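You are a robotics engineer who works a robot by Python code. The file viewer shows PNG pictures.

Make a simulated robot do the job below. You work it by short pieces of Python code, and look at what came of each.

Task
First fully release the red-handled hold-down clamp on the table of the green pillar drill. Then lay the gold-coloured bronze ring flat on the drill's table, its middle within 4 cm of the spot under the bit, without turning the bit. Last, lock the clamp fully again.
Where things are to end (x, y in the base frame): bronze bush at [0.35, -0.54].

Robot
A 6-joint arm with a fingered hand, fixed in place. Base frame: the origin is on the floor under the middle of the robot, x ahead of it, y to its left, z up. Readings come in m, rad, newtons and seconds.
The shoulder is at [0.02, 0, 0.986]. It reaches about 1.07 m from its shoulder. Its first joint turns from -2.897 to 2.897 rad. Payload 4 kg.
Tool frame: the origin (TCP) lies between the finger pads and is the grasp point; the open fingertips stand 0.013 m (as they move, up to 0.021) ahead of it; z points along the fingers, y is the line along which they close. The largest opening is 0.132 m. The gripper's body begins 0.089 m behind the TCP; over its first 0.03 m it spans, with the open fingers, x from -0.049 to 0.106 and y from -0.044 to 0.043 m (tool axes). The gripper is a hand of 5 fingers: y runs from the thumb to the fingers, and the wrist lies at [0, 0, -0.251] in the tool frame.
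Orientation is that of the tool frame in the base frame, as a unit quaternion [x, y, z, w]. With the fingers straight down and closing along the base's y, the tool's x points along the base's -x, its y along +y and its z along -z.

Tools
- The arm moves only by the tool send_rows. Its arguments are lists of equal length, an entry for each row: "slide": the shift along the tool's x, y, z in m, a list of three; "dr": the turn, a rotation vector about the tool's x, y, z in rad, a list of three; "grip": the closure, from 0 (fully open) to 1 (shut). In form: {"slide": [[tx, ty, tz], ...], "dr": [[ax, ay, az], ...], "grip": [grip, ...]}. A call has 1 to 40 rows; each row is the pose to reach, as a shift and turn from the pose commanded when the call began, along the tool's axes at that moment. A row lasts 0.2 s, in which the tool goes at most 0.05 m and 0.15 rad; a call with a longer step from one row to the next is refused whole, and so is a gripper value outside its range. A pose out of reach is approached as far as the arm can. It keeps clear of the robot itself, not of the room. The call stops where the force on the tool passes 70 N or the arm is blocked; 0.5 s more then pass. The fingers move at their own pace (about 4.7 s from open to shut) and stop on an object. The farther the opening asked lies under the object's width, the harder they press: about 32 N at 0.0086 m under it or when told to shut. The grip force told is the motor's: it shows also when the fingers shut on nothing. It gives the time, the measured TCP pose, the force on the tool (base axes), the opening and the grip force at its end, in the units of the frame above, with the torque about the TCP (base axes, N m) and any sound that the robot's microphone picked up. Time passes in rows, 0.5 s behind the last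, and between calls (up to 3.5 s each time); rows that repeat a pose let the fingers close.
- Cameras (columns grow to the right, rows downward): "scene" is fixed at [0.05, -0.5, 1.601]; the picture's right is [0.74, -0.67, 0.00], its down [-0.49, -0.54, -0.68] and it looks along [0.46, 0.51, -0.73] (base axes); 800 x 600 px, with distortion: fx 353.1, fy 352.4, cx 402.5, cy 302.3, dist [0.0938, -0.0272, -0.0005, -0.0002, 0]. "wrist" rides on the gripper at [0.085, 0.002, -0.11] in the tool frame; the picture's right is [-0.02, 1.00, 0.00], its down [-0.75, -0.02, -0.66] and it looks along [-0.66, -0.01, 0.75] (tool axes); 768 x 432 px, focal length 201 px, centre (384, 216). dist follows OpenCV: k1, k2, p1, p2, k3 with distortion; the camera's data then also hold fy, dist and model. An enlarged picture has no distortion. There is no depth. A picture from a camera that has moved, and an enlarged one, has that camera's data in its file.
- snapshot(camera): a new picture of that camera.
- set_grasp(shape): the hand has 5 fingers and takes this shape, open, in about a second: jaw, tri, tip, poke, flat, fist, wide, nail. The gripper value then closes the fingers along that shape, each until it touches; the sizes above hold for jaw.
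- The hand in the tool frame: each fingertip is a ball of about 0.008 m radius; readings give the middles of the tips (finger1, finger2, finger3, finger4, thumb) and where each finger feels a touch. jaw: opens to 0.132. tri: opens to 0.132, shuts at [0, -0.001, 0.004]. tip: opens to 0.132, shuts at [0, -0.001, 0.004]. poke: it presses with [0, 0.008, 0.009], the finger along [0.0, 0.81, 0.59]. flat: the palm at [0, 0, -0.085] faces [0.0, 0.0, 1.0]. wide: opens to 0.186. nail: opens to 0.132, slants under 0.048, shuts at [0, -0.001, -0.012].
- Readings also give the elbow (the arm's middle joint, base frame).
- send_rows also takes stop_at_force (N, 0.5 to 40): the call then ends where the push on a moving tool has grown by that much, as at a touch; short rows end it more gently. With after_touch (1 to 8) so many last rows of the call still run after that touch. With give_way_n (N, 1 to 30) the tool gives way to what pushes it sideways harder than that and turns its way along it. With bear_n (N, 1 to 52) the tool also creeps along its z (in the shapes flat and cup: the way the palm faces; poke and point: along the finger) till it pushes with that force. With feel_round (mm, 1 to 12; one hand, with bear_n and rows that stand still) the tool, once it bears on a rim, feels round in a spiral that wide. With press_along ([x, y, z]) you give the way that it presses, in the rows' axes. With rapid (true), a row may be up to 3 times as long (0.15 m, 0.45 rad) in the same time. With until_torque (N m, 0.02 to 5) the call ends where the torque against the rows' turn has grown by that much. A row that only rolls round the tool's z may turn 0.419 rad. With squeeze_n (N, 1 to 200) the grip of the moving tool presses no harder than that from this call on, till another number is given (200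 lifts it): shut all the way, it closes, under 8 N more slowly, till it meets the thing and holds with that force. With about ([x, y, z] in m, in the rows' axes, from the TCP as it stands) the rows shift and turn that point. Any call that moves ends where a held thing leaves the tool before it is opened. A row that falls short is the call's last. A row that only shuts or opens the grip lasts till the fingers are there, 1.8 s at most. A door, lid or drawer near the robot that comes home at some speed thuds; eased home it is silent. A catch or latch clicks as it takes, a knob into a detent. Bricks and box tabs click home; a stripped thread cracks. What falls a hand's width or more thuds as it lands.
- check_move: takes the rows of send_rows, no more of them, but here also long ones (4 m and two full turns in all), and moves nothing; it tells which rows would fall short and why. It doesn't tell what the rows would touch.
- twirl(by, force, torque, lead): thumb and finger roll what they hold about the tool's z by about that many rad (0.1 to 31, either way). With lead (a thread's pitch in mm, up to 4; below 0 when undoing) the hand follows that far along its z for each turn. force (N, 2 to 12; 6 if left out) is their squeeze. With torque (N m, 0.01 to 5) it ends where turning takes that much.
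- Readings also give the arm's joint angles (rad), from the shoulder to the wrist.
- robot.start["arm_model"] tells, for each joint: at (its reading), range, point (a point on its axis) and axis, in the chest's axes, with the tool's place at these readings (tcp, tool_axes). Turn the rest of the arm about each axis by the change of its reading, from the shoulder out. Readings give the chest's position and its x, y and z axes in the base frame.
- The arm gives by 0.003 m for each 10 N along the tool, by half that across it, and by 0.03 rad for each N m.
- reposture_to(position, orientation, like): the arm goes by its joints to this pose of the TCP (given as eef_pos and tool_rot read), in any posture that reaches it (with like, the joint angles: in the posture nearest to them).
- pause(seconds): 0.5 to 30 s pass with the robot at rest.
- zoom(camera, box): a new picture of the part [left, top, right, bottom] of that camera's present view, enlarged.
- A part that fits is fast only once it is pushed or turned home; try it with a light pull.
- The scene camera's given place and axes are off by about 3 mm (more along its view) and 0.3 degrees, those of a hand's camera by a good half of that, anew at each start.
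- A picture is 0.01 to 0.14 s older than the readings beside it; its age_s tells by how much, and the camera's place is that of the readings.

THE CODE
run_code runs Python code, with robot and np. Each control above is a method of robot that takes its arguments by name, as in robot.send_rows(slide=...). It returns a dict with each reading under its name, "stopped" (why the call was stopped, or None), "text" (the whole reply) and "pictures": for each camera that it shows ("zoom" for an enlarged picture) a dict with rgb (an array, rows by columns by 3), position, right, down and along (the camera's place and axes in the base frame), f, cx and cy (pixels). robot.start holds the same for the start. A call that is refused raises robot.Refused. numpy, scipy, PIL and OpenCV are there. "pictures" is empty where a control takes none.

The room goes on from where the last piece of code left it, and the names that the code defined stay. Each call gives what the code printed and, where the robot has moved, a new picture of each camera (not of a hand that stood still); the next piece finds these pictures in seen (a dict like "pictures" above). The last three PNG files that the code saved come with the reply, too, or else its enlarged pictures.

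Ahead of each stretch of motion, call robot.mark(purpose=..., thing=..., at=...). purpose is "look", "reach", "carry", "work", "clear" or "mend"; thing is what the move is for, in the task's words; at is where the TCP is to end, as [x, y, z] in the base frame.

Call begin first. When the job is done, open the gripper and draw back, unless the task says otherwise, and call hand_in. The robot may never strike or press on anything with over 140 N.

Request:
begin()

```text
The code runs in /workdir/runs/start0.
time_s: 0.0
eef_pos: [0.3739, -0.0557, 1.3168]
tool_rot: [0.0, 1.0, -0.001, 0.001]
wrist_force: [0.3, 0.6, -0.2]
torque: [0.0, -0.03, -0.02]
finger_gap: 0.1322
finger_force: 0.2
shape: jaw
fingertips: [[0.0348, 0.0739, 0.0052], [0.0119, 0.0736, 0.0053], [-0.0124, 0.0743, 0.0051], [-0.0354, 0.0745, 0.0049], [-0.0004, -0.0764, 0.0031]]
joint angles: [0.157, -0.04, 0.0, 1.361, 0.002, 1.819, -1.73]
elbow: [0.0399, -0.0049, 1.442]
chest position: [-0.0005, -0.0002, 0.9858]
chest axes: [[1.0, 0.0, 0.0], [0.0, 1.0, 0.0], [0.0, 0.0, 1.0]]
at 0 s; pictures: scene, wrist
```

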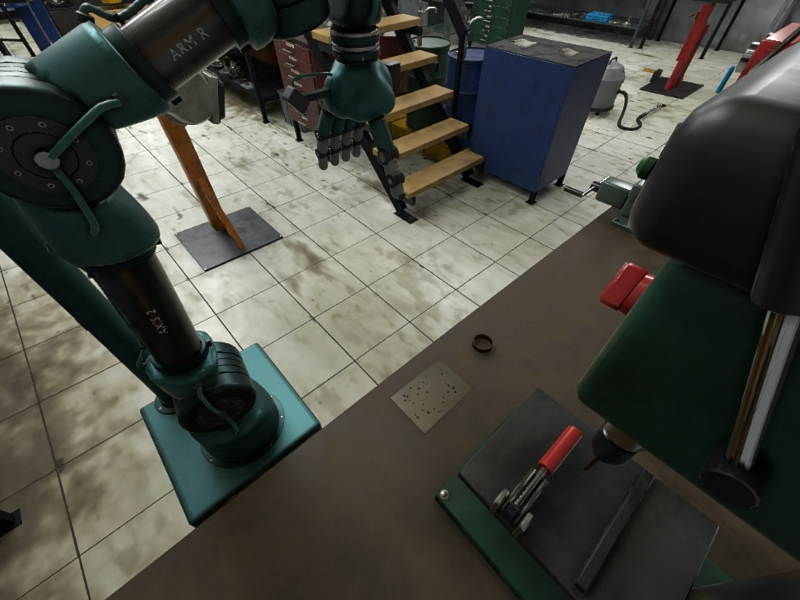

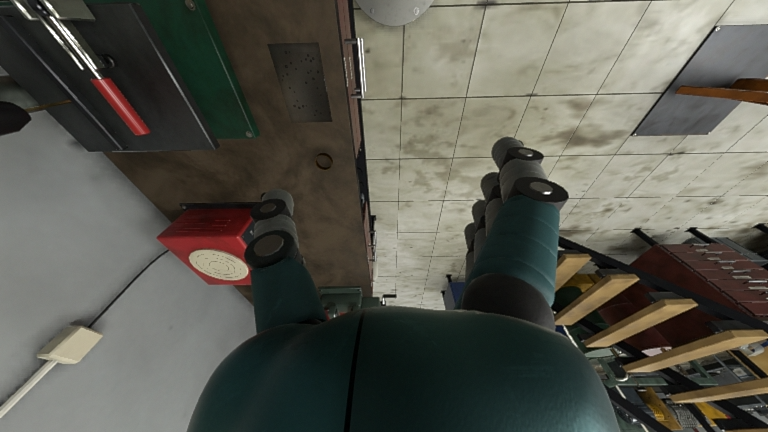

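```python
print(robot.start.keys())
print(robot.start['arm_model'])
for k,v in robot.start['pictures'].items():
    print(k,{a:b for a,b in v.items() if a!='rgb'})
z1=robot.zoom(camera='scene',box=[470,400,670,560])
z2=robot.zoom(camera='scene',box=[450,315,520,370])
z3=robot.zoom(camera='wrist',box=[0,0,260,170])
```

```text
dict_keys(['stopped', 'text', 'time_s', 'eef_pos', 'tool_rot', 'wrist_force', 'torque', 'finger_gap', 'finger_force', 'shape', 'fingertips', 'joint angles', 'elbow', 'chest position', 'chest axes', 'pictures', 'arm_model'])
{'at': [0.15691, -0.04084, 0.0, 1.36118, 0.00122, 1.81811, -1.7291], 'range': [[-2.86234, 2.86234], [-1.46608, 2.05949], [0.0, 0.0], [0.03491, 2.56563], [-1.46608, 1.46608], [-2.00713, 2.00713], [-3.00197, 3.00197]], 'point': [[0.02, 0.0, -0.1761], [0.02, 0.0, 0.0], [0.0145, 0.0009, 0.1363], [0.0414, -0.0034, 0.456], [0.293, -0.0432, 0.5628], [0.3734, -0.056, 0.5837], [0.3736, -0.056, 0.5137]], 'axis': [[0.0, 0.0, -1.0], [0.1562, 0.9877, 0.0], [0.0, 0.0, 0.0], [0.1562, 0.9877, 0.0], [0.2449, -0.0387, -0.9688], [0.1574, 0.9875, 0.0003], [0.0032, -0.0002, -1.0]], 'slides': [False, False, False, False, False, False, False], 'tcp': [0.3742, -0.0561, 0.3323], 'tool_axes': [[-1.0, -0.0002, -0.0032], [-0.0002, 1.0, -0.0002], [0.0032, -0.0002, -1.0]]}
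scene {'position': array([ 0.05 , -0.5  ,  1.601]), 'right': array([ 0.7428, -0.6695,  0.    ]), 'down': array([-0.4908, -0.5445, -0.6802]), 'along': array([ 0.4554,  0.5053, -0.733 ]), 'f': 353.1, 'cx': 402.5, 'cy': 302.3, 'fy': 352.4, 'dist': array([ 0.0938, -0.0272, -0.0005, -0.0002,  0.    ]), 'model': 'radial', 'age_s': 0.105}
wrist {'position': array([ 0.2887, -0.054 ,  1.429 ]), 'right': array([1.910e-02, 9.998e-01, 8.000e-04]), 'down': array([ 0.7522, -0.015 ,  0.6587]), 'along': array([ 0.6586, -0.012 , -0.7524]), 'f': 201.3, 'cx': 384.0, 'cy': 216.0, 'age_s': 0.129}
at 0 s; pictures: 002_zoom.png, 003_zoom.png, 004_zoom.png
```

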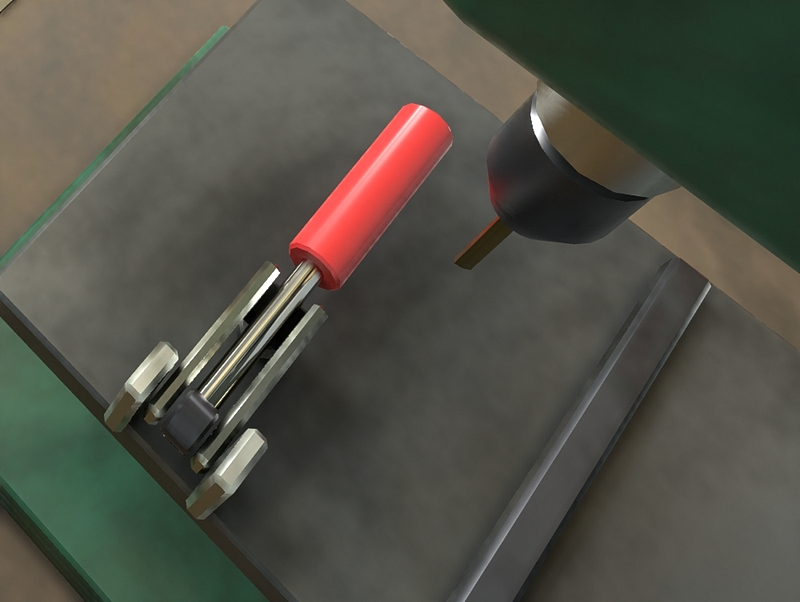

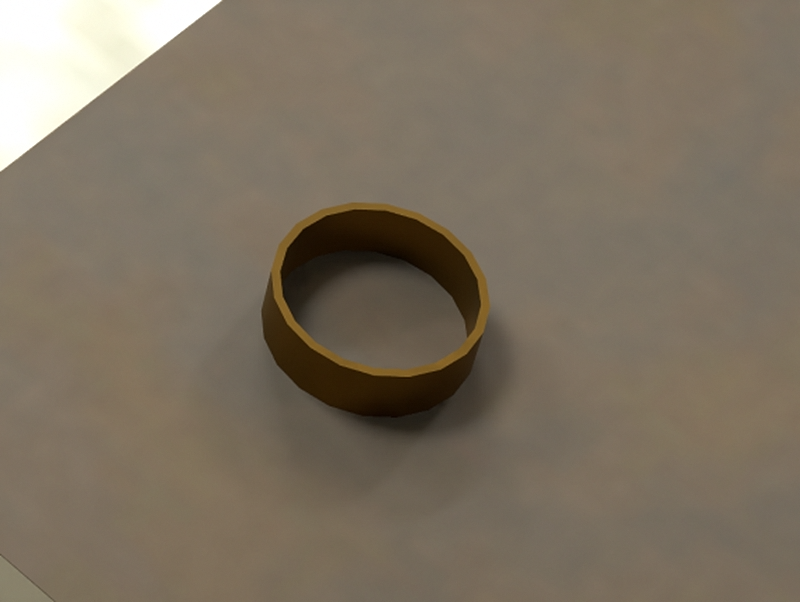

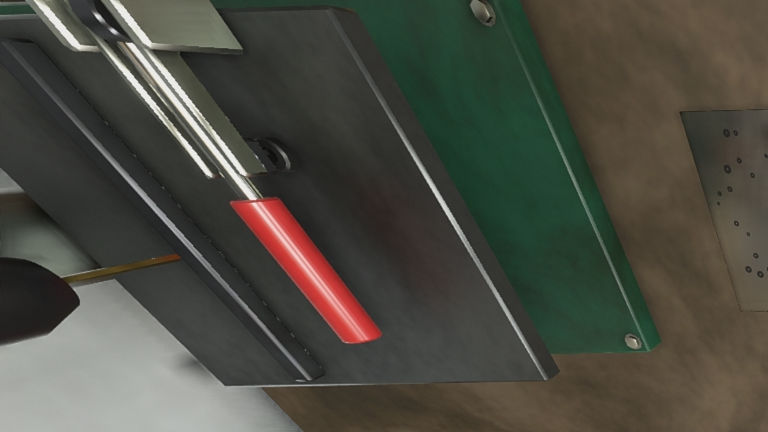

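```python
import cv2
from PIL import Image
from scipy.spatial.transform import Rotation as Rot
np.set_printoptions(precision=4,suppress=True)
def ray(c,u,v):
    if 'dist' in c and c['dist'] is not None:
        K=np.array([[c['f'],0,c['cx']],[0,c.get('fy',c['f']),c['cy']],[0,0,1]])
        p=cv2.undistortPoints(np.array([[[u,v]]],float),K,np.array(c['dist']))[0,0]
    else:
        p=[(u-c['cx'])/c['f'],(v-c['cy'])/c.get('fy',c['f'])]
    d=p[0]*np.array(c['right'])+p[1]*np.array(c['down'])+np.array(c['along'])
    return np.array(c['position']),d/np.linalg.norm(d)
def proj(c,P):
    d=np.array(P)-np.array(c['position'])
    x,y,z=d@c['right'],d@c['down'],d@c['along']
    x/=z;y/=z
    if 'dist' in c and c['dist'] is not None:
        k1,k2,p1,p2,k3=c['dist'];r2=x*x+y*y
        s=1+k1*r2+k2*r2*r2+k3*r2**3
        x,y=x*s+2*p1*x*y+p2*(r2+2*x*x),y*s+p1*(r2+2*y*y)+2*p2*x*y
    return np.array([c['cx']+c['f']*x,c['cy']+c.get('fy',c['f'])*y])
def tri(*obs):
    A=np.zeros((3,3));b=np.zeros(3);rs=[]
    for c,u,v in obs:
        o,d=ray(c,u,v);M=np.eye(3)-np.outer(d,d);A+=M;b+=M@o;rs.append((o,M))
    P=np.linalg.solve(A,b)
    return P,[round(float(np.linalg.norm(M@(P-o))),4) for o,M in rs]
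def onz(c,u,v,z):
    o,d=ray(c,u,v);return o+d*(z-o[2])/d[2]
Z1=z1['pictures']['zoom'];Z2=z2['pictures']['zoom'];Z3=z3['pictures']['zoom']
S0=robot.start['pictures']['scene'];W0=robot.start['pictures']['wrist']
for Z in (Z1,Z2,Z3): print({a:b for a,b in Z.items() if a!='rgb'},Z['rgb'].shape)
print('bit tip',tri((Z1,463,264),(Z3,179,258)))
print('handle end',tri((Z1,430,125),(Z3,363,338)))
print('handle start',tri((Z1,315,267),(Z3,255,201)))
print('table corner near -x,+y',tri((Z1,0,272),(Z3,332,10)))
print('ring',tri((S0,482.5,343),(W0,323.5,160.5)))
print('table corner +x +y',tri((S0,539,388),(W0,213,149)))
print('fence end',tri((Z1,692,272),(Z3,312,378)))
z4=robot.zoom(camera='scene',box=[420,360,740,600])
z5=robot.zoom(camera='wrist',box=[290,140,360,180])
z6=robot.zoom(camera='scene',box=[480,460,580,540])
```

```text
{'position': array([ 0.05 , -0.5  ,  1.601]), 'right': array([ 0.7428, -0.6695,  0.    ]), 'down': array([-0.4908, -0.5445, -0.6802]), 'along': array([ 0.4554,  0.5053, -0.733 ]), 'f': 1376.0, 'cx': -225.1, 'cy': -365.3, 'age_s': 0.105} (602, 800, 3)
{'position': array([ 0.05 , -0.5  ,  1.601]), 'right': array([ 0.7428, -0.6695,  0.    ]), 'down': array([-0.4908, -0.5445, -0.6802]), 'along': array([ 0.4554,  0.5053, -0.733 ]), 'f': 3869.4, 'cx': -496.6, 'cy': -138.5, 'age_s': 0.105} (602, 800, 3)
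{'position': array([ 0.2887, -0.054 ,  1.429 ]), 'right': array([0.0191, 0.9998, 0.0008]), 'down': array([ 0.7522, -0.015 ,  0.6587]), 'along': array([ 0.6586, -0.012 , -0.7524]), 'f': 511.6, 'cx': 975.8, 'cy': 548.9, 'age_s': 0.129} (432, 768, 3)
bit tip (array([ 0.3514, -0.5393,  1.0783]), [0.0002, 0.0002])
handle end (array([ 0.4107, -0.5042,  1.0458]), [0.0002, 0.0002])
handle start (array([ 0.327 , -0.5041,  1.0456]), [0.0, 0.0])
table corner near -x,+y (array([ 0.2449, -0.4183,  1.0102]), [0.0022, 0.0022])
ring (array([ 0.5555, -0.2381,  0.8737]), [0.0019, 0.0019])
table corner +x +y (array([ 0.4568, -0.4207,  1.0129]), [0.0004, 0.0004])
fence end (array([ 0.4518, -0.6073,  1.0168]), [0.0011, 0.0011])
at 0 s; pictures: 005_zoom.png, 006_zoom.png, 007_zoom.png
```

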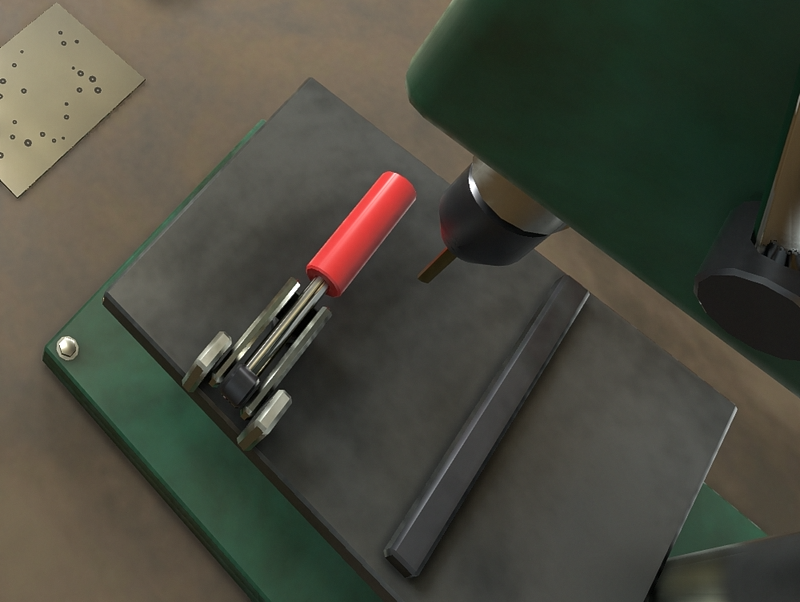

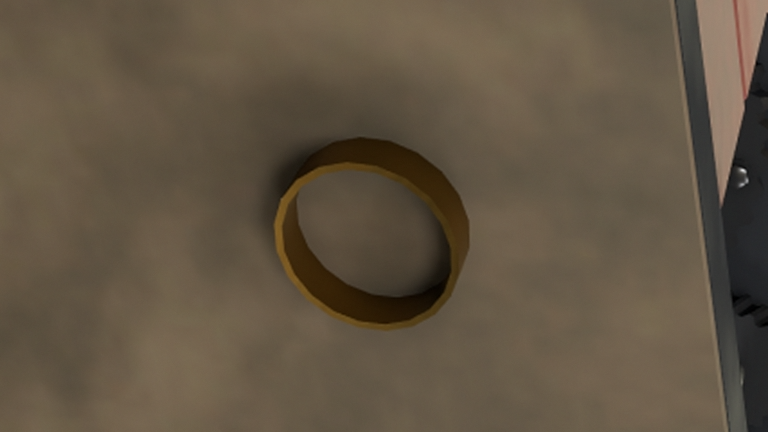

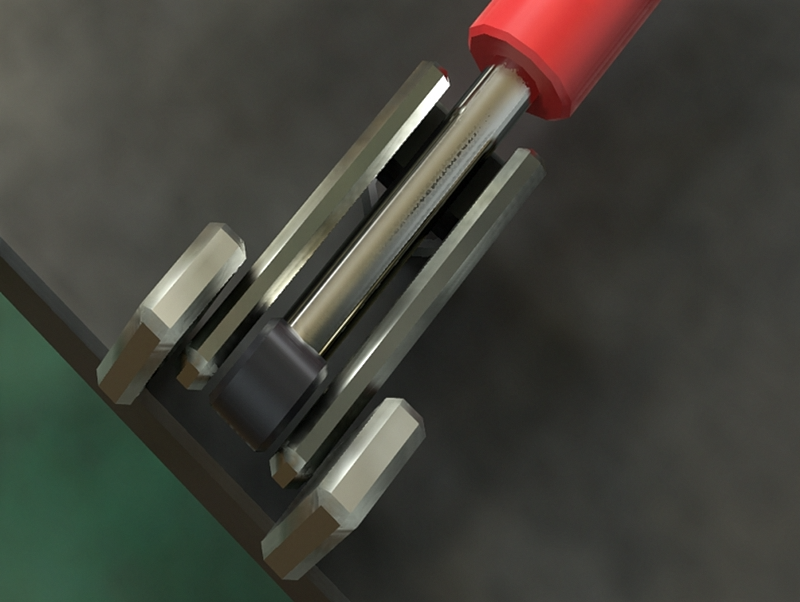

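```python
Z4=z4['pictures']['zoom'];Z5=z5['pictures']['zoom'];Z6=z6['pictures']['zoom']
print('ring top centre',tri((Z2,380,290),(Z5,367,246)))
z7=robot.zoom(camera='scene',box=[540,0,800,330])
z8=robot.zoom(camera='wrist',box=[0,0,130,90])
z9=robot.zoom(camera='scene',box=[540,250,800,560])
Z7=z7['pictures']['zoom'];Z8=z8['pictures']['zoom'];Z9=z9['pictures']['zoom']
```

```text
ring top centre (array([ 0.5588, -0.2377,  0.8782]), [0.0003, 0.0003])
at 0 s; pictures: 008_zoom.png, 009_zoom.png, 010_zoom.png
```

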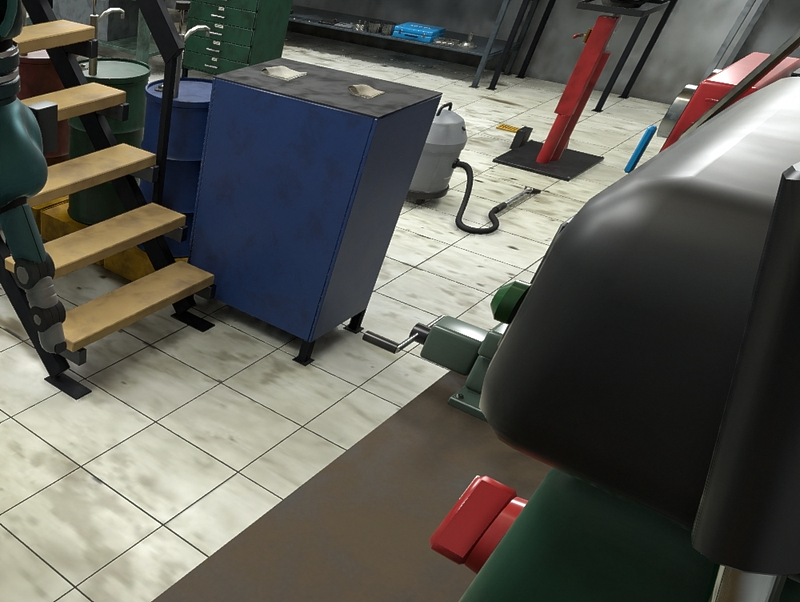

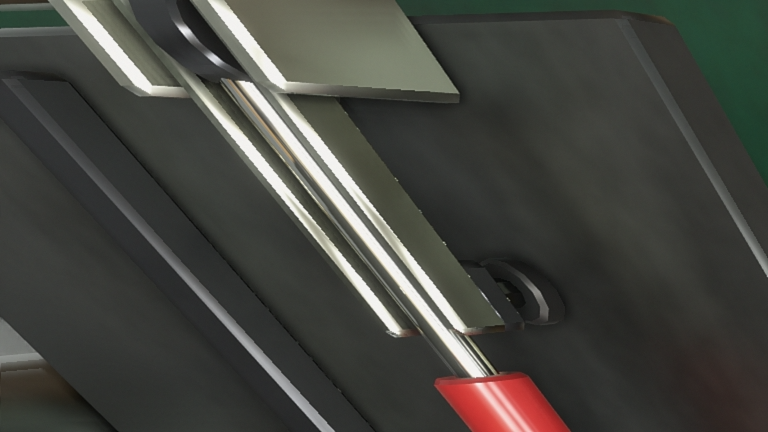

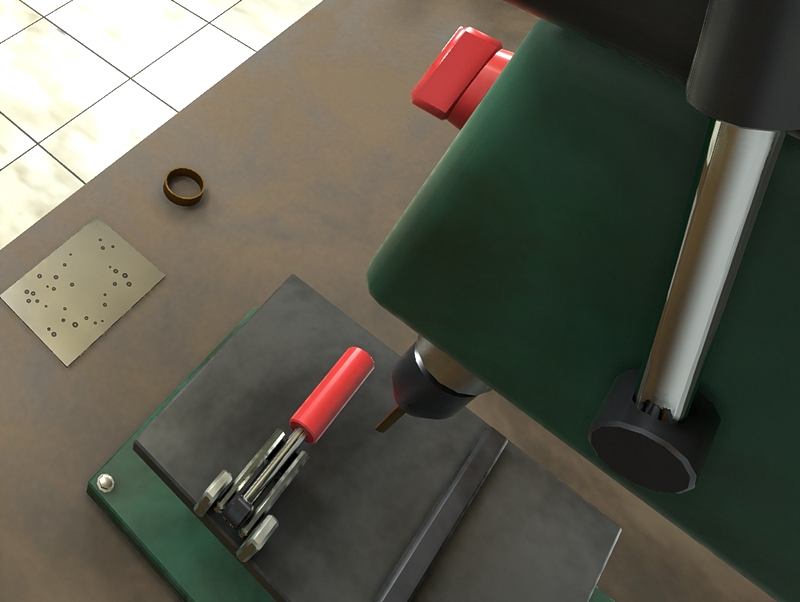

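```python
def onp(c,u,v,ax,val):
    o,d=ray(c,u,v);return o+d*(val-o[ax])/d[ax]
print('hub rod joint',tri((Z6,306,338),(Z8,232,80)))
print('cheek+y top +x outer',tri((Z6,218,224),(Z8,284,88)))
print('cheek-y top +x',tri((Z6,400,400),(Z8,145,92)))
print('cheek+y foot +x',onz(Z8,459,98,1.011))
print('cheek+y foot -x',onz(Z6,100,385,1.011),onz(Z6,130,403,1.011))
print('cheek-y foot -x',onz(Z6,264,555,1.011),onz(Z6,298,578,1.011))
print('bar+y end',tri((Z6,430,63),(Z8,463,331)))
print('bar-y end',tri((Z6,528,150),(Z8,397,334)))
for z in (1.04,1.046,1.05,1.055,1.06):
    print(z,'hub',onz(Z6,268,385,z),'cheektop',onz(Z6,150,315,z),onz(Z6,228,232,z))
print('pad',onz(Z8,520,292,1.013))
# chuck
print('chuck bottom',tri((Z1,507,224),(Z3,68,281)))
for u,v in ((420,340),(490,390),(392,375),(478,398)):
    o,d=ray(Z9,u,v);P0=np.array([0.3514,-0.5393]);t=((P0-o[:2])@d[:2])/(d[:2]@d[:2]);P=o+d*t;print('chuck edge',P,np.linalg.norm(P[:2]-P0))
# head lower corner
for x in (0.28,0.29,0.30,0.31):
    print(x,'head',onp(Z9,372,292,0,x),onp(Z9,600,470,0,x),onp(Z9,540,20,0,x))
print('red switch',onp(Z9,430,80,0,0.351),onp(Z9,490,90,0,0.351))
# ring
for u,v in ((271,275),(490,305),(365,203),(392,377)): print(onz(Z2,u,v,0.8782))
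for u,v in ((275,225),(459,260),(350,162),(385,330)): print(onz(Z5,u,v,0.8782))
P=onz(Z2,392,377,0.8782)
for h in (0.01,0.012,0.014,0.016,0.018):print(h,proj(Z2,P-[0,0,h]))
print('plate corner',tri((S0,441,361),(W0,331,121)),tri((S0,471,388),(W0,291,122)),tri((S0,424,433),(W0,269,44)))
print('table',[onz(Z4,u,v,1.011) for u,v in ((310,77),(104,293),(737,407))])
print('fence',[onz(Z4,u,v,1.02) for u,v in ((565,277),(590,292),(387,550),(412,570))])
```

```text
hub rod joint (array([ 0.257 , -0.5038,  1.0491]), [0.0002, 0.0002])
cheek+y top +x outer (array([ 0.2587, -0.4821,  1.0563]), [0.0006, 0.0006])
cheek-y top +x (array([ 0.2589, -0.5209,  1.0567]), [0.0005, 0.0005])
cheek+y foot +x [ 0.2588 -0.4828  1.011 ]
cheek+y foot -x [ 0.2357 -0.4827  1.011 ] [ 0.2375 -0.4885  1.011 ]
cheek-y foot -x [ 0.236  -0.5205  1.011 ] [ 0.2377 -0.5268  1.011 ]
bar+y end (array([ 0.3135, -0.4915,  1.0508]), [0.0003, 0.0003])
bar-y end (array([ 0.3138, -0.5128,  1.0511]), [0.0004, 0.0004])
1.04 hub [ 0.2491 -0.5039  1.04  ] cheektop [ 0.2424 -0.4825  1.04  ] [ 0.2645 -0.4835  1.04  ]
1.046 hub [ 0.247  -0.5039  1.046 ] cheektop [ 0.2404 -0.4827  1.046 ] [ 0.2622 -0.4836  1.046 ]
1.05 hub [ 0.2456 -0.5039  1.05  ] cheektop [ 0.239  -0.4828  1.05  ] [ 0.2607 -0.4838  1.05  ]
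1.055 hub [ 0.2438 -0.5038  1.055 ] cheektop [ 0.2373 -0.483   1.055 ] [ 0.2588 -0.4839  1.055 ]
1.06 hub [ 0.242  -0.5038  1.06  ] cheektop [ 0.2356 -0.4831  1.06  ] [ 0.2569 -0.4841  1.06  ]
pad [ 0.3061 -0.5057  1.013 ]
chuck bottom (array([ 0.3495, -0.5397,  1.1271]), [0.0028, 0.0028])
chuck edge [ 0.3527 -0.5205  1.1904] 0.018797406936390287
chuck edge [ 0.3471 -0.5606  1.1998] 0.02174189201626586
chuck edge [ 0.3527 -0.5224  1.1414] 0.01692197048586261
chuck edge [ 0.3472 -0.56    1.1865] 0.02114654954923751
0.28 head [ 0.28   -0.4887  1.2966] [ 0.28   -0.5905  1.2915] [ 0.28   -0.4817  1.4583]
0.29 head [ 0.29   -0.4882  1.2833] [ 0.29   -0.5944  1.2781] [ 0.29   -0.4809  1.4521]
0.3 head [ 0.3    -0.4877  1.2701] [ 0.3    -0.5984  1.2646] [ 0.3    -0.4801  1.4459]
0.31 head [ 0.31   -0.4872  1.2569] [ 0.31   -0.6023  1.2512] [ 0.31   -0.4793  1.4397]
red switch [ 0.351  -0.4525  1.3625] [ 0.351  -0.4755  1.3734]
[ 0.5437 -0.218   0.8782]
[ 0.5746 -0.2574  0.8782]
[ 0.5763 -0.2191  0.8782]
[ 0.542  -0.2551  0.8782]
[ 0.5519 -0.2612  0.8782]
[ 0.5631 -0.2132  0.8782]
[ 0.5344 -0.2368  0.8782]
[ 0.584  -0.238   0.8782]
0.01 [384.5142 402.2463]
0.012 [383.0569 407.2906]
0.014 [381.6044 412.3183]
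0.016 [380.1567 417.3294]
0.018 [378.7138 422.324 ]
plate corner (array([ 0.4499, -0.1986,  0.8561]), [0.0004, 0.0004]) (array([ 0.4446, -0.3001,  0.8678]), [0.0022, 0.0022]) (array([ 0.291 , -0.3001,  0.8614]), [0.0001, 0.0001])
table [array([ 0.4579, -0.4192,  1.011 ]), array([ 0.2395, -0.4191,  1.011 ]), array([ 0.4579, -0.6976,  1.011 ])]
fence [array([ 0.45  , -0.6003,  1.02  ]), array([ 0.4525, -0.6141,  1.02  ]), array([ 0.2508, -0.599 ,  1.02  ]), array([ 0.2528, -0.6117,  1.02  ])]
at 0 s; pictures: none, as the robot has not moved
```

```python
z10=robot.zoom(camera='scene',box=[230,0,490,210])
z11=robot.zoom(camera='scene',box=[0,0,480,360])
z12=robot.zoom(camera='wrist',box=[200,110,620,350])
Z10=z10['pictures']['zoom'];Z11=z11['pictures']['zoom'];Z12=z12['pictures']['zoom']
```

```text
at 0 s; pictures: 011_zoom.png, 012_zoom.png, 013_zoom.png
```

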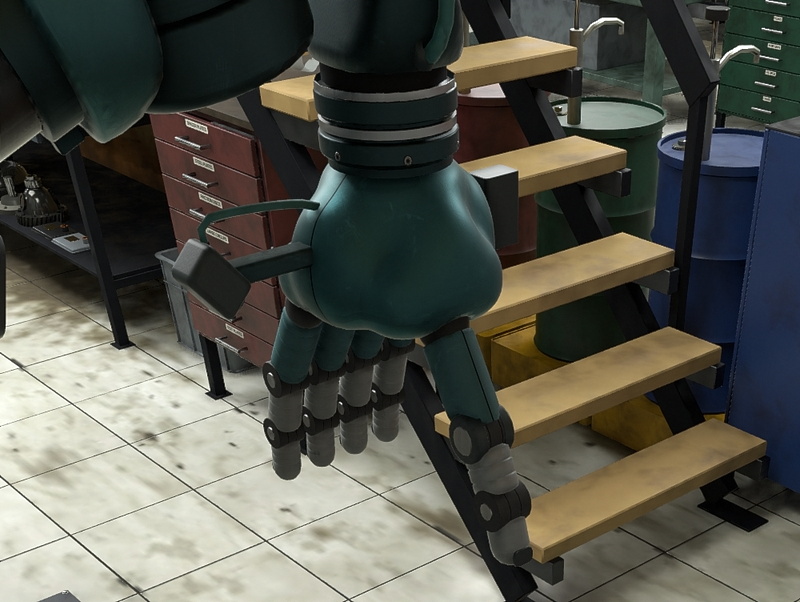

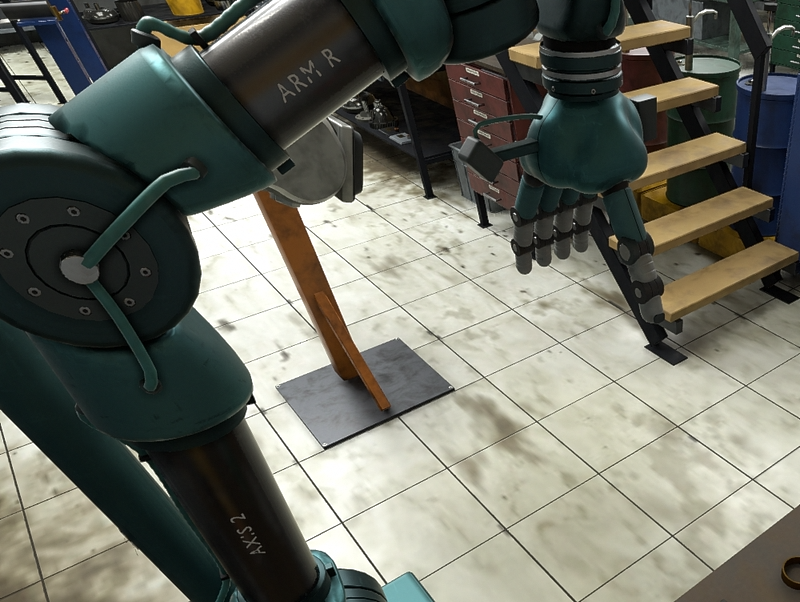

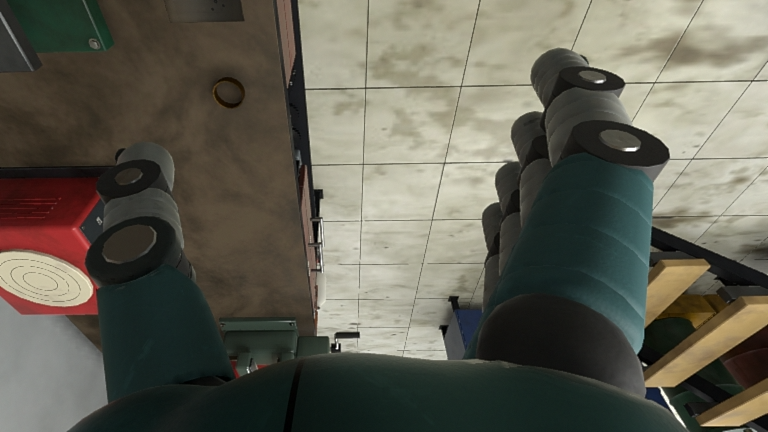

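```python
st=robot.start
R0=Rot.from_quat(st['tool_rot']).as_matrix();p0=np.array(st['eef_pos'])
def intool(c,u,v,x,R=R0,p=p0):
    o,d=ray(c,u,v);o=R.T@(o-p);d=R.T@d
    return o+d*(x-o[0])/d[0]
print('f1 DIP',intool(Z12,592,77,0.045),'PIP',intool(Z12,619,140,0.046),'MCP',intool(Z12,560,350,0.045),'tip',intool(Z12,556,72,0.035))
print('th DIP',intool(Z12,128,176,0.011),'PIP',intool(Z12,129,243,0.012),'tip',intool(Z12,148,165,0.0))
am=st['arm_model'];q0=np.array(am['at']);PT=np.array(am['point']);AX=np.array(am['axis']);RNG=np.array(am['range']);CH=np.array([0,0,0.986])
def fk(q,allp=False):
    R=np.eye(3);t=np.zeros(3);pts=[]
    for i in range(7):
        pts.append(R@PT[i]+t+CH)
        if i==2: continue
        a=AX[i]/np.linalg.norm(AX[i]);Ri=Rot.from_rotvec(a*(q[i]-q0[i])).as_matrix()
        t=t+R@(PT[i]-Ri@PT[i]);R=R@Ri
    p=R@np.array(am['tcp'])+t+CH;Rt=R@np.array(am['tool_axes']).T
    return (p,Rt,np.array(pts)) if allp else (p,Rt)
from scipy.optimize import least_squares
IDX=[0,1,3,4,5,6]
def ik(p,R,qs=q0):
    def f(x):
        q=np.zeros(7);q[IDX]=x;pp,RR=fk(q)
        return np.r_[pp-p,0.3*Rot.from_matrix(RR@R.T).as_rotvec()]
    r=least_squares(f,np.clip(np.array(qs)[IDX],RNG[IDX,0]+1e-4,RNG[IDX,1]-1e-4),bounds=(RNG[IDX,0],RNG[IDX,1]))
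    q=np.zeros(7);q[IDX]=r.x;return q,np.linalg.norm(r.fun)
def Rax(a,deg): return Rot.from_rotvec(np.array(a,float)*np.radians(deg)).as_matrix()
def Rapp(pitch,roll,yaw=0):
    # z toward -y, pitched down; roll 0: tool x=+X, tool y up
    th=np.radians(pitch);z=np.array([0,-np.cos(th),-np.sin(th)]);x=np.array([1.,0,0]);y=np.cross(z,x)
    return Rax([0,0,1],yaw)@np.c_[x,y,z]@Rax([0,0,1],roll)
PIV=np.array([0.247,-0.504,1.046])
for pitch in (0,20,35):
  for roll in (0,180):
    q=q0
    for a in (0,45,90,110):
        Ra=Rax([0,-1,0],a);q,e=ik(PIV+Ra@[0.11,0,0],Ra@Rapp(pitch,roll),q);print(pitch,roll,a,q.round(2),round(e,4),fk(q,1)[2][[3,4,5]].round(2).tolist())
for roll in (90,-90):
  for yaw in (0,-30,-60):
    q,e=ik([0.35,-0.53,1.02],Rapp(50,roll,yaw));print('place',roll,yaw,q.round(2),round(e,4))
  for yaw in (0,30,60):
    q,e=ik([0.559,-0.238,0.872],Rapp(50,roll,yaw));print('pick',roll,yaw,q.round(2),round(e,4))
```

```text
f1 DIP [ 0.045   0.0657 -0.0241] PIP [ 0.046   0.0544 -0.0543] MCP [ 0.045   0.0253 -0.0938] tip [0.035  0.0724 0.0023]
th DIP [ 0.011  -0.0691 -0.0183] PIP [ 0.012  -0.0553 -0.0485] tip [ 0.     -0.0746  0.0025]
0 0 0 [ 0.44  0.68  0.    2.26  1.47 -0.43  1.34] 0.002 [[0.3, -0.14, 1.32], [0.39, -0.18, 1.06], [0.36, -0.25, 1.05]]
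0 0 45 [ 0.48  0.46  0.    2.29  1.37 -0.44  1.91] 0.0 [[0.23, -0.11, 1.38], [0.36, -0.18, 1.14], [0.32, -0.25, 1.12]]
0 0 90 [ 0.6   0.3   0.    2.42  1.3  -0.54  2.64] 0.0 [[0.16, -0.1, 1.41], [0.28, -0.18, 1.18], [0.25, -0.25, 1.16]]
0 0 110 [ 0.67  0.26  0.    2.5   1.27 -0.61  3.  ] 0.0037 [[0.14, -0.1, 1.41], [0.25, -0.19, 1.18], [0.21, -0.25, 1.15]]
0 180 0 [ 0.44  0.68  0.    2.26  1.47 -0.43 -1.8 ] 0.0021 [[0.31, -0.14, 1.32], [0.39, -0.18, 1.06], [0.36, -0.25, 1.05]]
0 180 45 [ 0.48  0.46  0.    2.29  1.37 -0.44 -1.23] 0.0 [[0.23, -0.11, 1.38], [0.36, -0.18, 1.14], [0.32, -0.25, 1.12]]
0 180 90 [ 0.6   0.3   0.    2.42  1.3  -0.54 -0.5 ] 0.0 [[0.16, -0.1, 1.41], [0.28, -0.18, 1.18], [0.25, -0.25, 1.16]]
0 180 110 [ 0.67  0.28  0.    2.51  1.3  -0.62 -0.1 ] 0.0 [[0.15, -0.1, 1.41], [0.25, -0.18, 1.17], [0.21, -0.25, 1.15]]
20 0 0 [ 0.51  0.43  0.    2.17  1.   -0.21  0.87] 0.0 [[0.22, -0.11, 1.38], [0.37, -0.19, 1.17], [0.36, -0.27, 1.13]]
20 0 45 [ 0.68  0.18  0.    2.31  0.71 -0.49  1.38] 0.0 [[0.11, -0.08, 1.43], [0.27, -0.2, 1.23], [0.26, -0.27, 1.18]]
20 0 90 [ 0.95  0.11  0.    2.5   0.49 -0.98  1.99] 0.0 [[0.07, -0.07, 1.43], [0.17, -0.21, 1.22], [0.16, -0.27, 1.16]]
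20 0 110 [ 1.09  0.16  0.    2.57  0.42 -1.23  2.28] 0.0076 [[0.07, -0.1, 1.43], [0.14, -0.23, 1.2], [0.12, -0.27, 1.13]]
20 180 0 [ 0.51  0.43  0.    2.17  1.   -0.21 -2.27] 0.0 [[0.22, -0.11, 1.38], [0.37, -0.19, 1.17], [0.36, -0.27, 1.13]]
20 180 45 [ 0.68  0.18  0.    2.31  0.72 -0.49 -1.76] 0.0 [[0.11, -0.08, 1.43], [0.27, -0.2, 1.23], [0.26, -0.27, 1.18]]
20 180 90 [ 0.95  0.11  0.    2.5   0.49 -0.98 -1.15] 0.0 [[0.07, -0.07, 1.43], [0.17, -0.21, 1.22], [0.16, -0.27, 1.16]]
20 180 110 [ 1.09  0.16  0.    2.57  0.43 -1.23 -0.85] 0.0077 [[0.07, -0.1, 1.43], [0.14, -0.23, 1.2], [0.12, -0.27, 1.13]]
35 0 0 [0.6  0.33 0.   2.05 0.75 0.07 0.64] 0.0 [[0.17, -0.1, 1.4], [0.35, -0.23, 1.23], [0.36, -0.3, 1.19]]
35 0 45 [ 0.93  0.07  0.    2.25  0.17 -0.32  1.01] 0.0 [[0.06, -0.06, 1.44], [0.2, -0.24, 1.28], [0.22, -0.3, 1.23]]
35 0 90 [ 1.52  0.18  0.    2.5  -0.96 -0.86  0.75] 0.0 [[0.03, -0.12, 1.43], [0.03, -0.28, 1.2], [0.1, -0.3, 1.16]]
35 0 110 [ 1.66  0.35  0.    2.57 -1.47 -0.91  0.51] 0.0294 [[0.0, -0.19, 1.4], [-0.0, -0.29, 1.14], [0.08, -0.3, 1.13]]
35 180 0 [ 0.6   0.33  0.    2.05  0.75  0.07 -2.5 ] 0.0 [[0.17, -0.1, 1.4], [0.35, -0.23, 1.23], [0.36, -0.3, 1.19]]
35 180 45 [ 0.93  0.07  0.    2.25  0.17 -0.32 -2.13] 0.0 [[0.06, -0.06, 1.44], [0.2, -0.24, 1.28], [0.22, -0.3, 1.23]]
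35 180 90 [ 1.52  0.18  0.    2.5  -0.96 -0.86 -2.39] 0.0 [[0.03, -0.12, 1.43], [0.03, -0.28, 1.2], [0.1, -0.3, 1.16]]
35 180 110 [ 1.66  0.35  0.    2.57 -1.47 -0.91 -2.63] 0.0294 [[0.0, -0.19, 1.4], [-0.0, -0.29, 1.14], [0.08, -0.3, 1.13]]
place 90 0 [ 0.97  1.07  0.    0.19 -1.47  1.98 -2.64] 0.1552
place 90 -30 [ 0.96  0.96  0.    0.51 -1.47  2.01 -2.09] 0.1172
place 90 -60 [ 0.97  0.9   0.    0.76 -1.47  2.01 -1.54] 0.0817
pick 90 0 [ 0.34  1.19  0.    0.5  -1.47  2.01 -1.89] 0.1656
pick 90 30 [ 0.35  1.37  0.    0.03 -1.47  2.01 -2.5 ] 0.2076
pick 90 60 [ 0.42  1.33  0.    0.03 -1.47  1.77 -3.  ] 0.242
place -90 0 [ 0.76  0.36  0.    1.89  0.52  0.33 -1.07] 0.0
place -90 -30 [ 0.64  0.54  0.    1.6   0.93  0.65 -0.83] 0.0
place -90 -60 [ 0.63  0.8   0.    1.14  1.47  0.93 -0.94] 0.011
pick -90 0 [ 0.03  0.68  0.    1.85  0.79  0.44 -0.44] 0.0
pick -90 30 [ 0.12  0.55  0.    2.11  0.54  0.01 -0.78] 0.0
pick -90 60 [ 0.35  0.47  0.    2.24  0.11 -0.26 -1.41] 0.0
at 0 s; pictures: none, as the robot has not moved
```

```python
from scipy.spatial.transform import Slerp
cmd={'p':p0.copy(),'R':R0.copy(),'g':0.0}
def pose(r): return np.array(r['eef_pos']),Rot.from_quat(r['tool_rot']).as_matrix()
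def rows(poses):
    sl=[(cmd['R'].T@(np.array(p)-cmd['p'])).tolist() for p,R,g in poses]
    dr=[Rot.from_matrix(cmd['R'].T@R).as_rotvec().tolist() for p,R,g in poses]
    return dict(slide=sl,dr=dr,grip=[float(g) for p,R,g in poses])
def send(poses,**kw):
    global last
    r=robot.send_rows(**rows(poses),**kw);last=r
    if r['stopped']:
        cmd['p'],cmd['R']=pose(r);cmd['g']=poses[-1][2]
    else:
        cmd['p'],cmd['R'],cmd['g']=np.array(poses[-1][0]),poses[-1][1],poses[-1][2]
    print(r['text']);p,R=pose(r)
    print('err',p-poses[-1][0],Rot.from_matrix(R@poses[-1][1].T).as_rotvec())
    return r
def ease(n):
    t=np.arange(1,n+1)/n;return 0.5-0.5*np.cos(np.pi*t)
def bez(P,s):
    P=[np.array(x,float) for x in P]
    while len(P)>1:P=[a+(b-a)*s for a,b in zip(P[:-1],P[1:])]
    return P[0]
def path(ctrl,R1,g,n,p=None,R=None,rs=(0,1)):
    p=cmd['p'] if p is None else p;R=cmd['R'] if R is None else R
    sl=Slerp([0,1],Rot.from_matrix([R,R1]));out=[]
    for i,s in enumerate(ease(n)):
        u=np.clip(((i+1)/n-rs[0])/(rs[1]-rs[0]),0,1);u=0.5-0.5*np.cos(np.pi*u)
        out.append((bez([p]+list(ctrl),s),sl(u).as_matrix(),g))
    return out
Rg=Rapp(35,180);H=PIV+[0.121,0,0]
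pre=H-0.06*Rg[:,2]
P=path([H-0.2*Rg[:,2],pre],Rg,0.72,18)
print(robot.check_move(**rows(P))['text'])
robot.mark(purpose='reach',thing='red handle of the hold-down clamp',at=H.tolist())
r=send(P)
```

```text
would fall short: row 6, 7, 8, 9, 10, 11, 12, 13, 14, 15, 16, 17, 18 (row 6: joint 4 at its end (1 is at the shoulder); short by 0.031 m and 0.052 rad; another posture of the arm reaches the last pose)
fingertips at the last pose, as now bent (base frame): [[0.334, -0.416, 1.017], [0.357, -0.416, 1.017], [0.381, -0.416, 1.017], [0.404, -0.416, 1.017], [0.369, -0.501, 1.141]]
time_s: 2.0
eef_pos: [0.3729, -0.1619, 1.2595]
tool_rot: [0.001, 0.996, -0.094, -0.001]
wrist_force: [-0.5, -0.3, -1.3]
torque: [0.0, -0.03, -0.01]
finger_gap: 0.0423
finger_force: 0.1
shape: jaw
fingertips: [[0.0348, 0.0266, 0.0042], [0.012, 0.0273, 0.0049], [-0.0126, 0.0271, 0.0051], [-0.0353, 0.0273, 0.0052], [-0.0004, -0.0337, 0.0026]]
joint angles: [0.543, 0.098, 0.0, 1.358, -1.461, 1.733, -0.658]
elbow: [0.0949, -0.0459, 1.4313]
out of reach, approached as far as the arm can: row 6 (row 6: joint 4 at its end (1 is at the shoulder); short by 0.029 m and 0.052 rad)
joints allow a turn about the tool's z of: [3.665, -2.269]
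chest position: [-0.0005, -0.0002, 0.9858]
chest axes: [[1.0, 0.0, 0.0], [0.0, 1.0, 0.0], [0.0, 0.0, 1.0]]
err [0.0049 0.293  0.1791] [ 0.7717  0.0009 -0.0028]
at 2 s; pictures: scene, wrist
```

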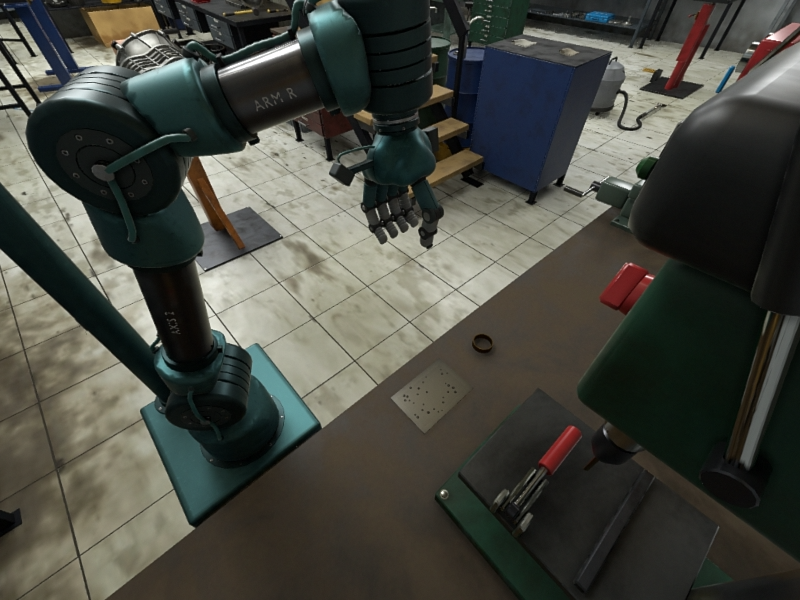

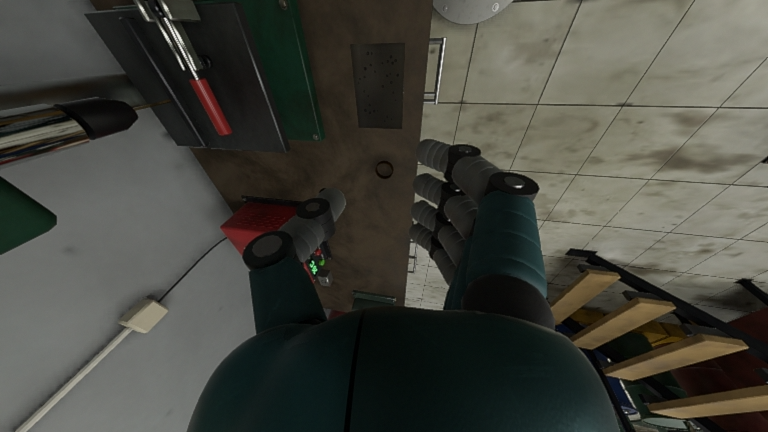

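```python
W1=seen['wrist'];p1,R1=pose(r);q1=np.array(r['joint angles'])
za=robot.zoom(camera='wrist',box=[200,110,620,350]);zb=robot.zoom(camera='wrist',box=[0,0,300,260])
Za=za['pictures']['zoom'];Zb=zb['pictures']['zoom']
print('f1 DIP',intool(W1,463,149,0.045,R1,p1),'PIP',intool(W1,514,183,0.046,R1,p1),'tip',intool(W1,431,153,0.035,R1,p1))
print('th DIP',intool(W1,312,207,0.011,R1,p1),'PIP',intool(W1,267,247,0.012,R1,p1),'tip',intool(W1,332,202,0.0,R1,p1))
print('head corner',tri((W1,57,220),(Z9,372,292)),onp(W1,57,220,1,-0.487))
qe,e=ik(pre,Rg,[0.6,0.33,0,2.05,0.75,0.07,-2.5]);print(qe,e)
for s in np.linspace(0,1,11):
    p,R=fk(q1+(qe-q1)*s);print(round(s,1),p,R[:,2])
```

```text
f1 DIP [ 0.045   0.0397 -0.0145] PIP [ 0.046   0.0483 -0.048 ] tip [0.035  0.0284 0.004 ]
th DIP [ 0.011  -0.0443 -0.0158] PIP [ 0.012  -0.0575 -0.0479] tip [ 0.     -0.038   0.0035]
head corner (array([ 0.3683, -0.4794,  1.26  ]), [0.0489, 0.0489]) [ 0.412  -0.487   1.2858]
[ 0.4751  0.2511  0.      2.0572  0.8324  0.1735 -2.4893] 4.9572597697252385e-14
0.0 [ 0.3715 -0.1618  1.2601] [-0.0011 -0.1868 -0.9824]
0.1 [ 0.4021 -0.1367  1.2313] [ 0.0207 -0.0192 -0.9996]
0.2 [ 0.4384 -0.1262  1.2051] [ 0.0853  0.0957 -0.9918]
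0.3 [ 0.475  -0.1334  1.1785] [ 0.1737  0.1424 -0.9745]
0.4 [ 0.5052 -0.1586  1.1497] [ 0.2622  0.1161 -0.958 ]
0.5 [ 0.5228 -0.1994  1.1196] [ 0.3269  0.0225 -0.9448]
0.6 [ 0.5234 -0.2514  1.0908] [ 0.3492 -0.1241 -0.9288]
0.7 [ 0.5051 -0.3089  1.068 ] [ 0.3195 -0.3037 -0.8976]
0.8 [ 0.4695 -0.3657  1.0561] [ 0.2405 -0.4936 -0.8358]
0.9 [ 0.4214 -0.416   1.0595] [ 0.1261 -0.6716 -0.7301]
1.0 [ 0.368  -0.4549  1.0804] [-0.     -0.8192 -0.5736]
at 2 s; pictures: 017_zoom.png, 018_zoom.png
```

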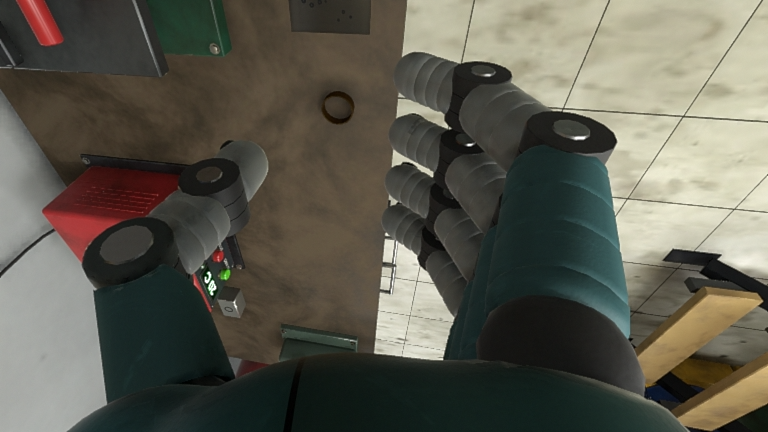

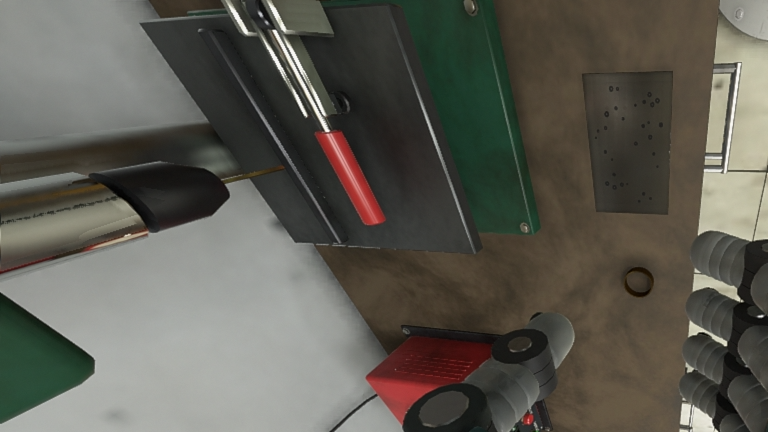

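```python
def ikpos(p,q):
    q=q.copy()
    def f(x):
        q[[0,1,3]]=x;return fk(q)[0]-p
    rr=least_squares(f,q[[0,1,3]]);q[[0,1,3]]=rr.x;return q
def mk(n,lead):
    out=[];qs=[];q=q1.copy()
    for s in ease(n):
        p=bez([p1,H-0.2*Rg[:,2],pre],s)
        q=q.copy();s5=1-(1-s)**lead
        q[4]=q1[4]+(qe[4]-q1[4])*s5;q[6]=q1[6]+(qe[6]-q1[6])*s5;q[5]=q1[5]+(qe[5]-q1[5])*s
        q=ikpos(p,q);qs.append(q);out.append((p,fk(q)[1],0.76))
    out[-1]=(pre,Rg,0.76)
    return out,qs
for lead in (1,2,3,4):
    P,qs=mk(18,lead)
    print(lead,robot.check_move(**rows(P))['text'][:300])
    print(np.array([R[:,2] for p,R,g in P])[1::2].round(2).tolist())
    print('max step',max(Rot.from_matrix(a[1].T@b[1]).magnitude() for a,b in zip(P[:-1],P[1:])),'sum',sum(Rot.from_matrix(a[1].T@b[1]).magnitude() for a,b in zip(P[:-1],P[1:])))
print(tri((Z1,430,125),(Z3,363,338),(Zb,374,221)),tri((Z1,315,267),(Z3,255,201),(Zb,329,133)),tri((Z1,463,264),(Z3,179,258),(Zb,283,169)))
for u,v in ((222,180),(205,166),(160,162),(228,195),(215,211),(150,232),(0,272),(0,184)):
    o,d=ray(Zb,u,v);P0=np.array([0.3514,-0.5393]);t=((P0-o[:2])@d[:2])/(d[:2]@d[:2]);Pq=o+d*t;print('chuck edge',Pq,np.linalg.norm(Pq[:2]-P0))
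```

```text
1 would fall short: row 1, 2, 3, 4, 5, 6, 7, 8, 9, 10, 11 (row 1: joint 5 at its end (1 is at the shoulder); short by 0.231 m and 0.541 rad; another posture of the arm reaches the last pose)
fingertips at the last pose, as now bent (base frame): [[0.338, -0.137, 1.25], [0.361, -0.137, 1.25], [0.385, -
[[0.0, -0.14, -0.99], [0.05, -0.02, -1.0], [0.19, 0.05, -0.98], [0.33, -0.05, -0.94], [0.35, -0.27, -0.9], [0.26, -0.5, -0.83], [0.13, -0.68, -0.72], [0.03, -0.79, -0.62], [0.0, -0.82, -0.57]]
max step 0.18027105089335355 sum 2.0766107594582905
2 would fall short: row 1, 2, 3, 4, 5, 6, 7, 8, 9, 10, 11 (row 1: joint 5 at its end (1 is at the shoulder); short by 0.232 m and 0.541 rad; another posture of the arm reaches the last pose)
fingertips at the last pose, as now bent (base frame): [[0.338, -0.137, 1.25], [0.361, -0.137, 1.25], [0.385, -
[[-0.01, -0.13, -0.99], [0.04, -0.02, -1.0], [0.17, -0.02, -0.99], [0.22, -0.21, -0.95], [0.15, -0.44, -0.88], [0.05, -0.63, -0.77], [-0.0, -0.75, -0.66], [-0.01, -0.8, -0.59], [0.0, -0.82, -0.57]]
max step 0.15548636662600449 sum 1.6613608127253805
3 would fall short: row 1, 2, 3, 4, 5, 6, 7, 8, 9, 10 (row 1: joint 5 at its end (1 is at the shoulder); short by 0.232 m and 0.541 rad; another posture of the arm reaches the last pose)
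fingertips at the last pose, as now bent (base frame): [[0.338, -0.137, 1.25], [0.361, -0.137, 1.25], [0.385, -0.13
[[-0.01, -0.12, -0.99], [0.04, -0.01, -1.0], [0.15, -0.07, -0.99], [0.14, -0.28, -0.95], [0.06, -0.5, -0.86], [-0.01, -0.66, -0.75], [-0.02, -0.76, -0.65], [-0.01, -0.8, -0.59], [0.0, -0.82, -0.57]]
max step 0.14033118959345425 sum 1.5016740036175524
4 would fall short: row 1, 2, 3, 4, 5, 6, 7, 8, 9, 10, 11 (row 1: joint 5 at its end (1 is at the shoulder); short by 0.232 m and 0.541 rad; another posture of the arm reaches the last pose)
fingertips at the last pose, as now bent (base frame): [[0.338, -0.137, 1.25], [0.361, -0.137, 1.25], [0.385, -
[[-0.02, -0.12, -0.99], [0.04, -0.01, -1.0], [0.12, -0.11, -0.99], [0.09, -0.32, -0.94], [0.01, -0.52, -0.85], [-0.02, -0.67, -0.74], [-0.02, -0.76, -0.65], [-0.01, -0.8, -0.59], [0.0, -0.82, -0.57]]
max step 0.13047756974314897 sum 1.4211605948124892
(array([ 0.4099, -0.5042,  1.0471]), [0.0002, 0.0013, 0.0013]) (array([ 0.3269, -0.5042,  1.0462]), [0.0002, 0.0005, 0.0006]) (array([ 0.3511, -0.5393,  1.0796]), [0.0003, 0.0011, 0.0013])
chuck edge [ 0.349  -0.5397  1.1316] 0.0024494702624135462
chuck edge [ 0.3381 -0.541   1.1348] 0.013448682349766136
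chuck edge [ 0.3308 -0.5416  1.1581] 0.020696919630072887
chuck edge [ 0.3593 -0.5378  1.1363] 0.008061141404061153
chuck edge [ 0.367  -0.5361  1.1531] 0.015892532183144688
chuck edge [ 0.3681 -0.5358  1.1964] 0.017102839225387044
chuck edge [ 0.3665 -0.5363  1.2634] 0.015364270990186639
chuck edge [ 0.3283 -0.5417  1.2304] 0.02325878469216601
at 2 s; pictures: scene, wrist
```

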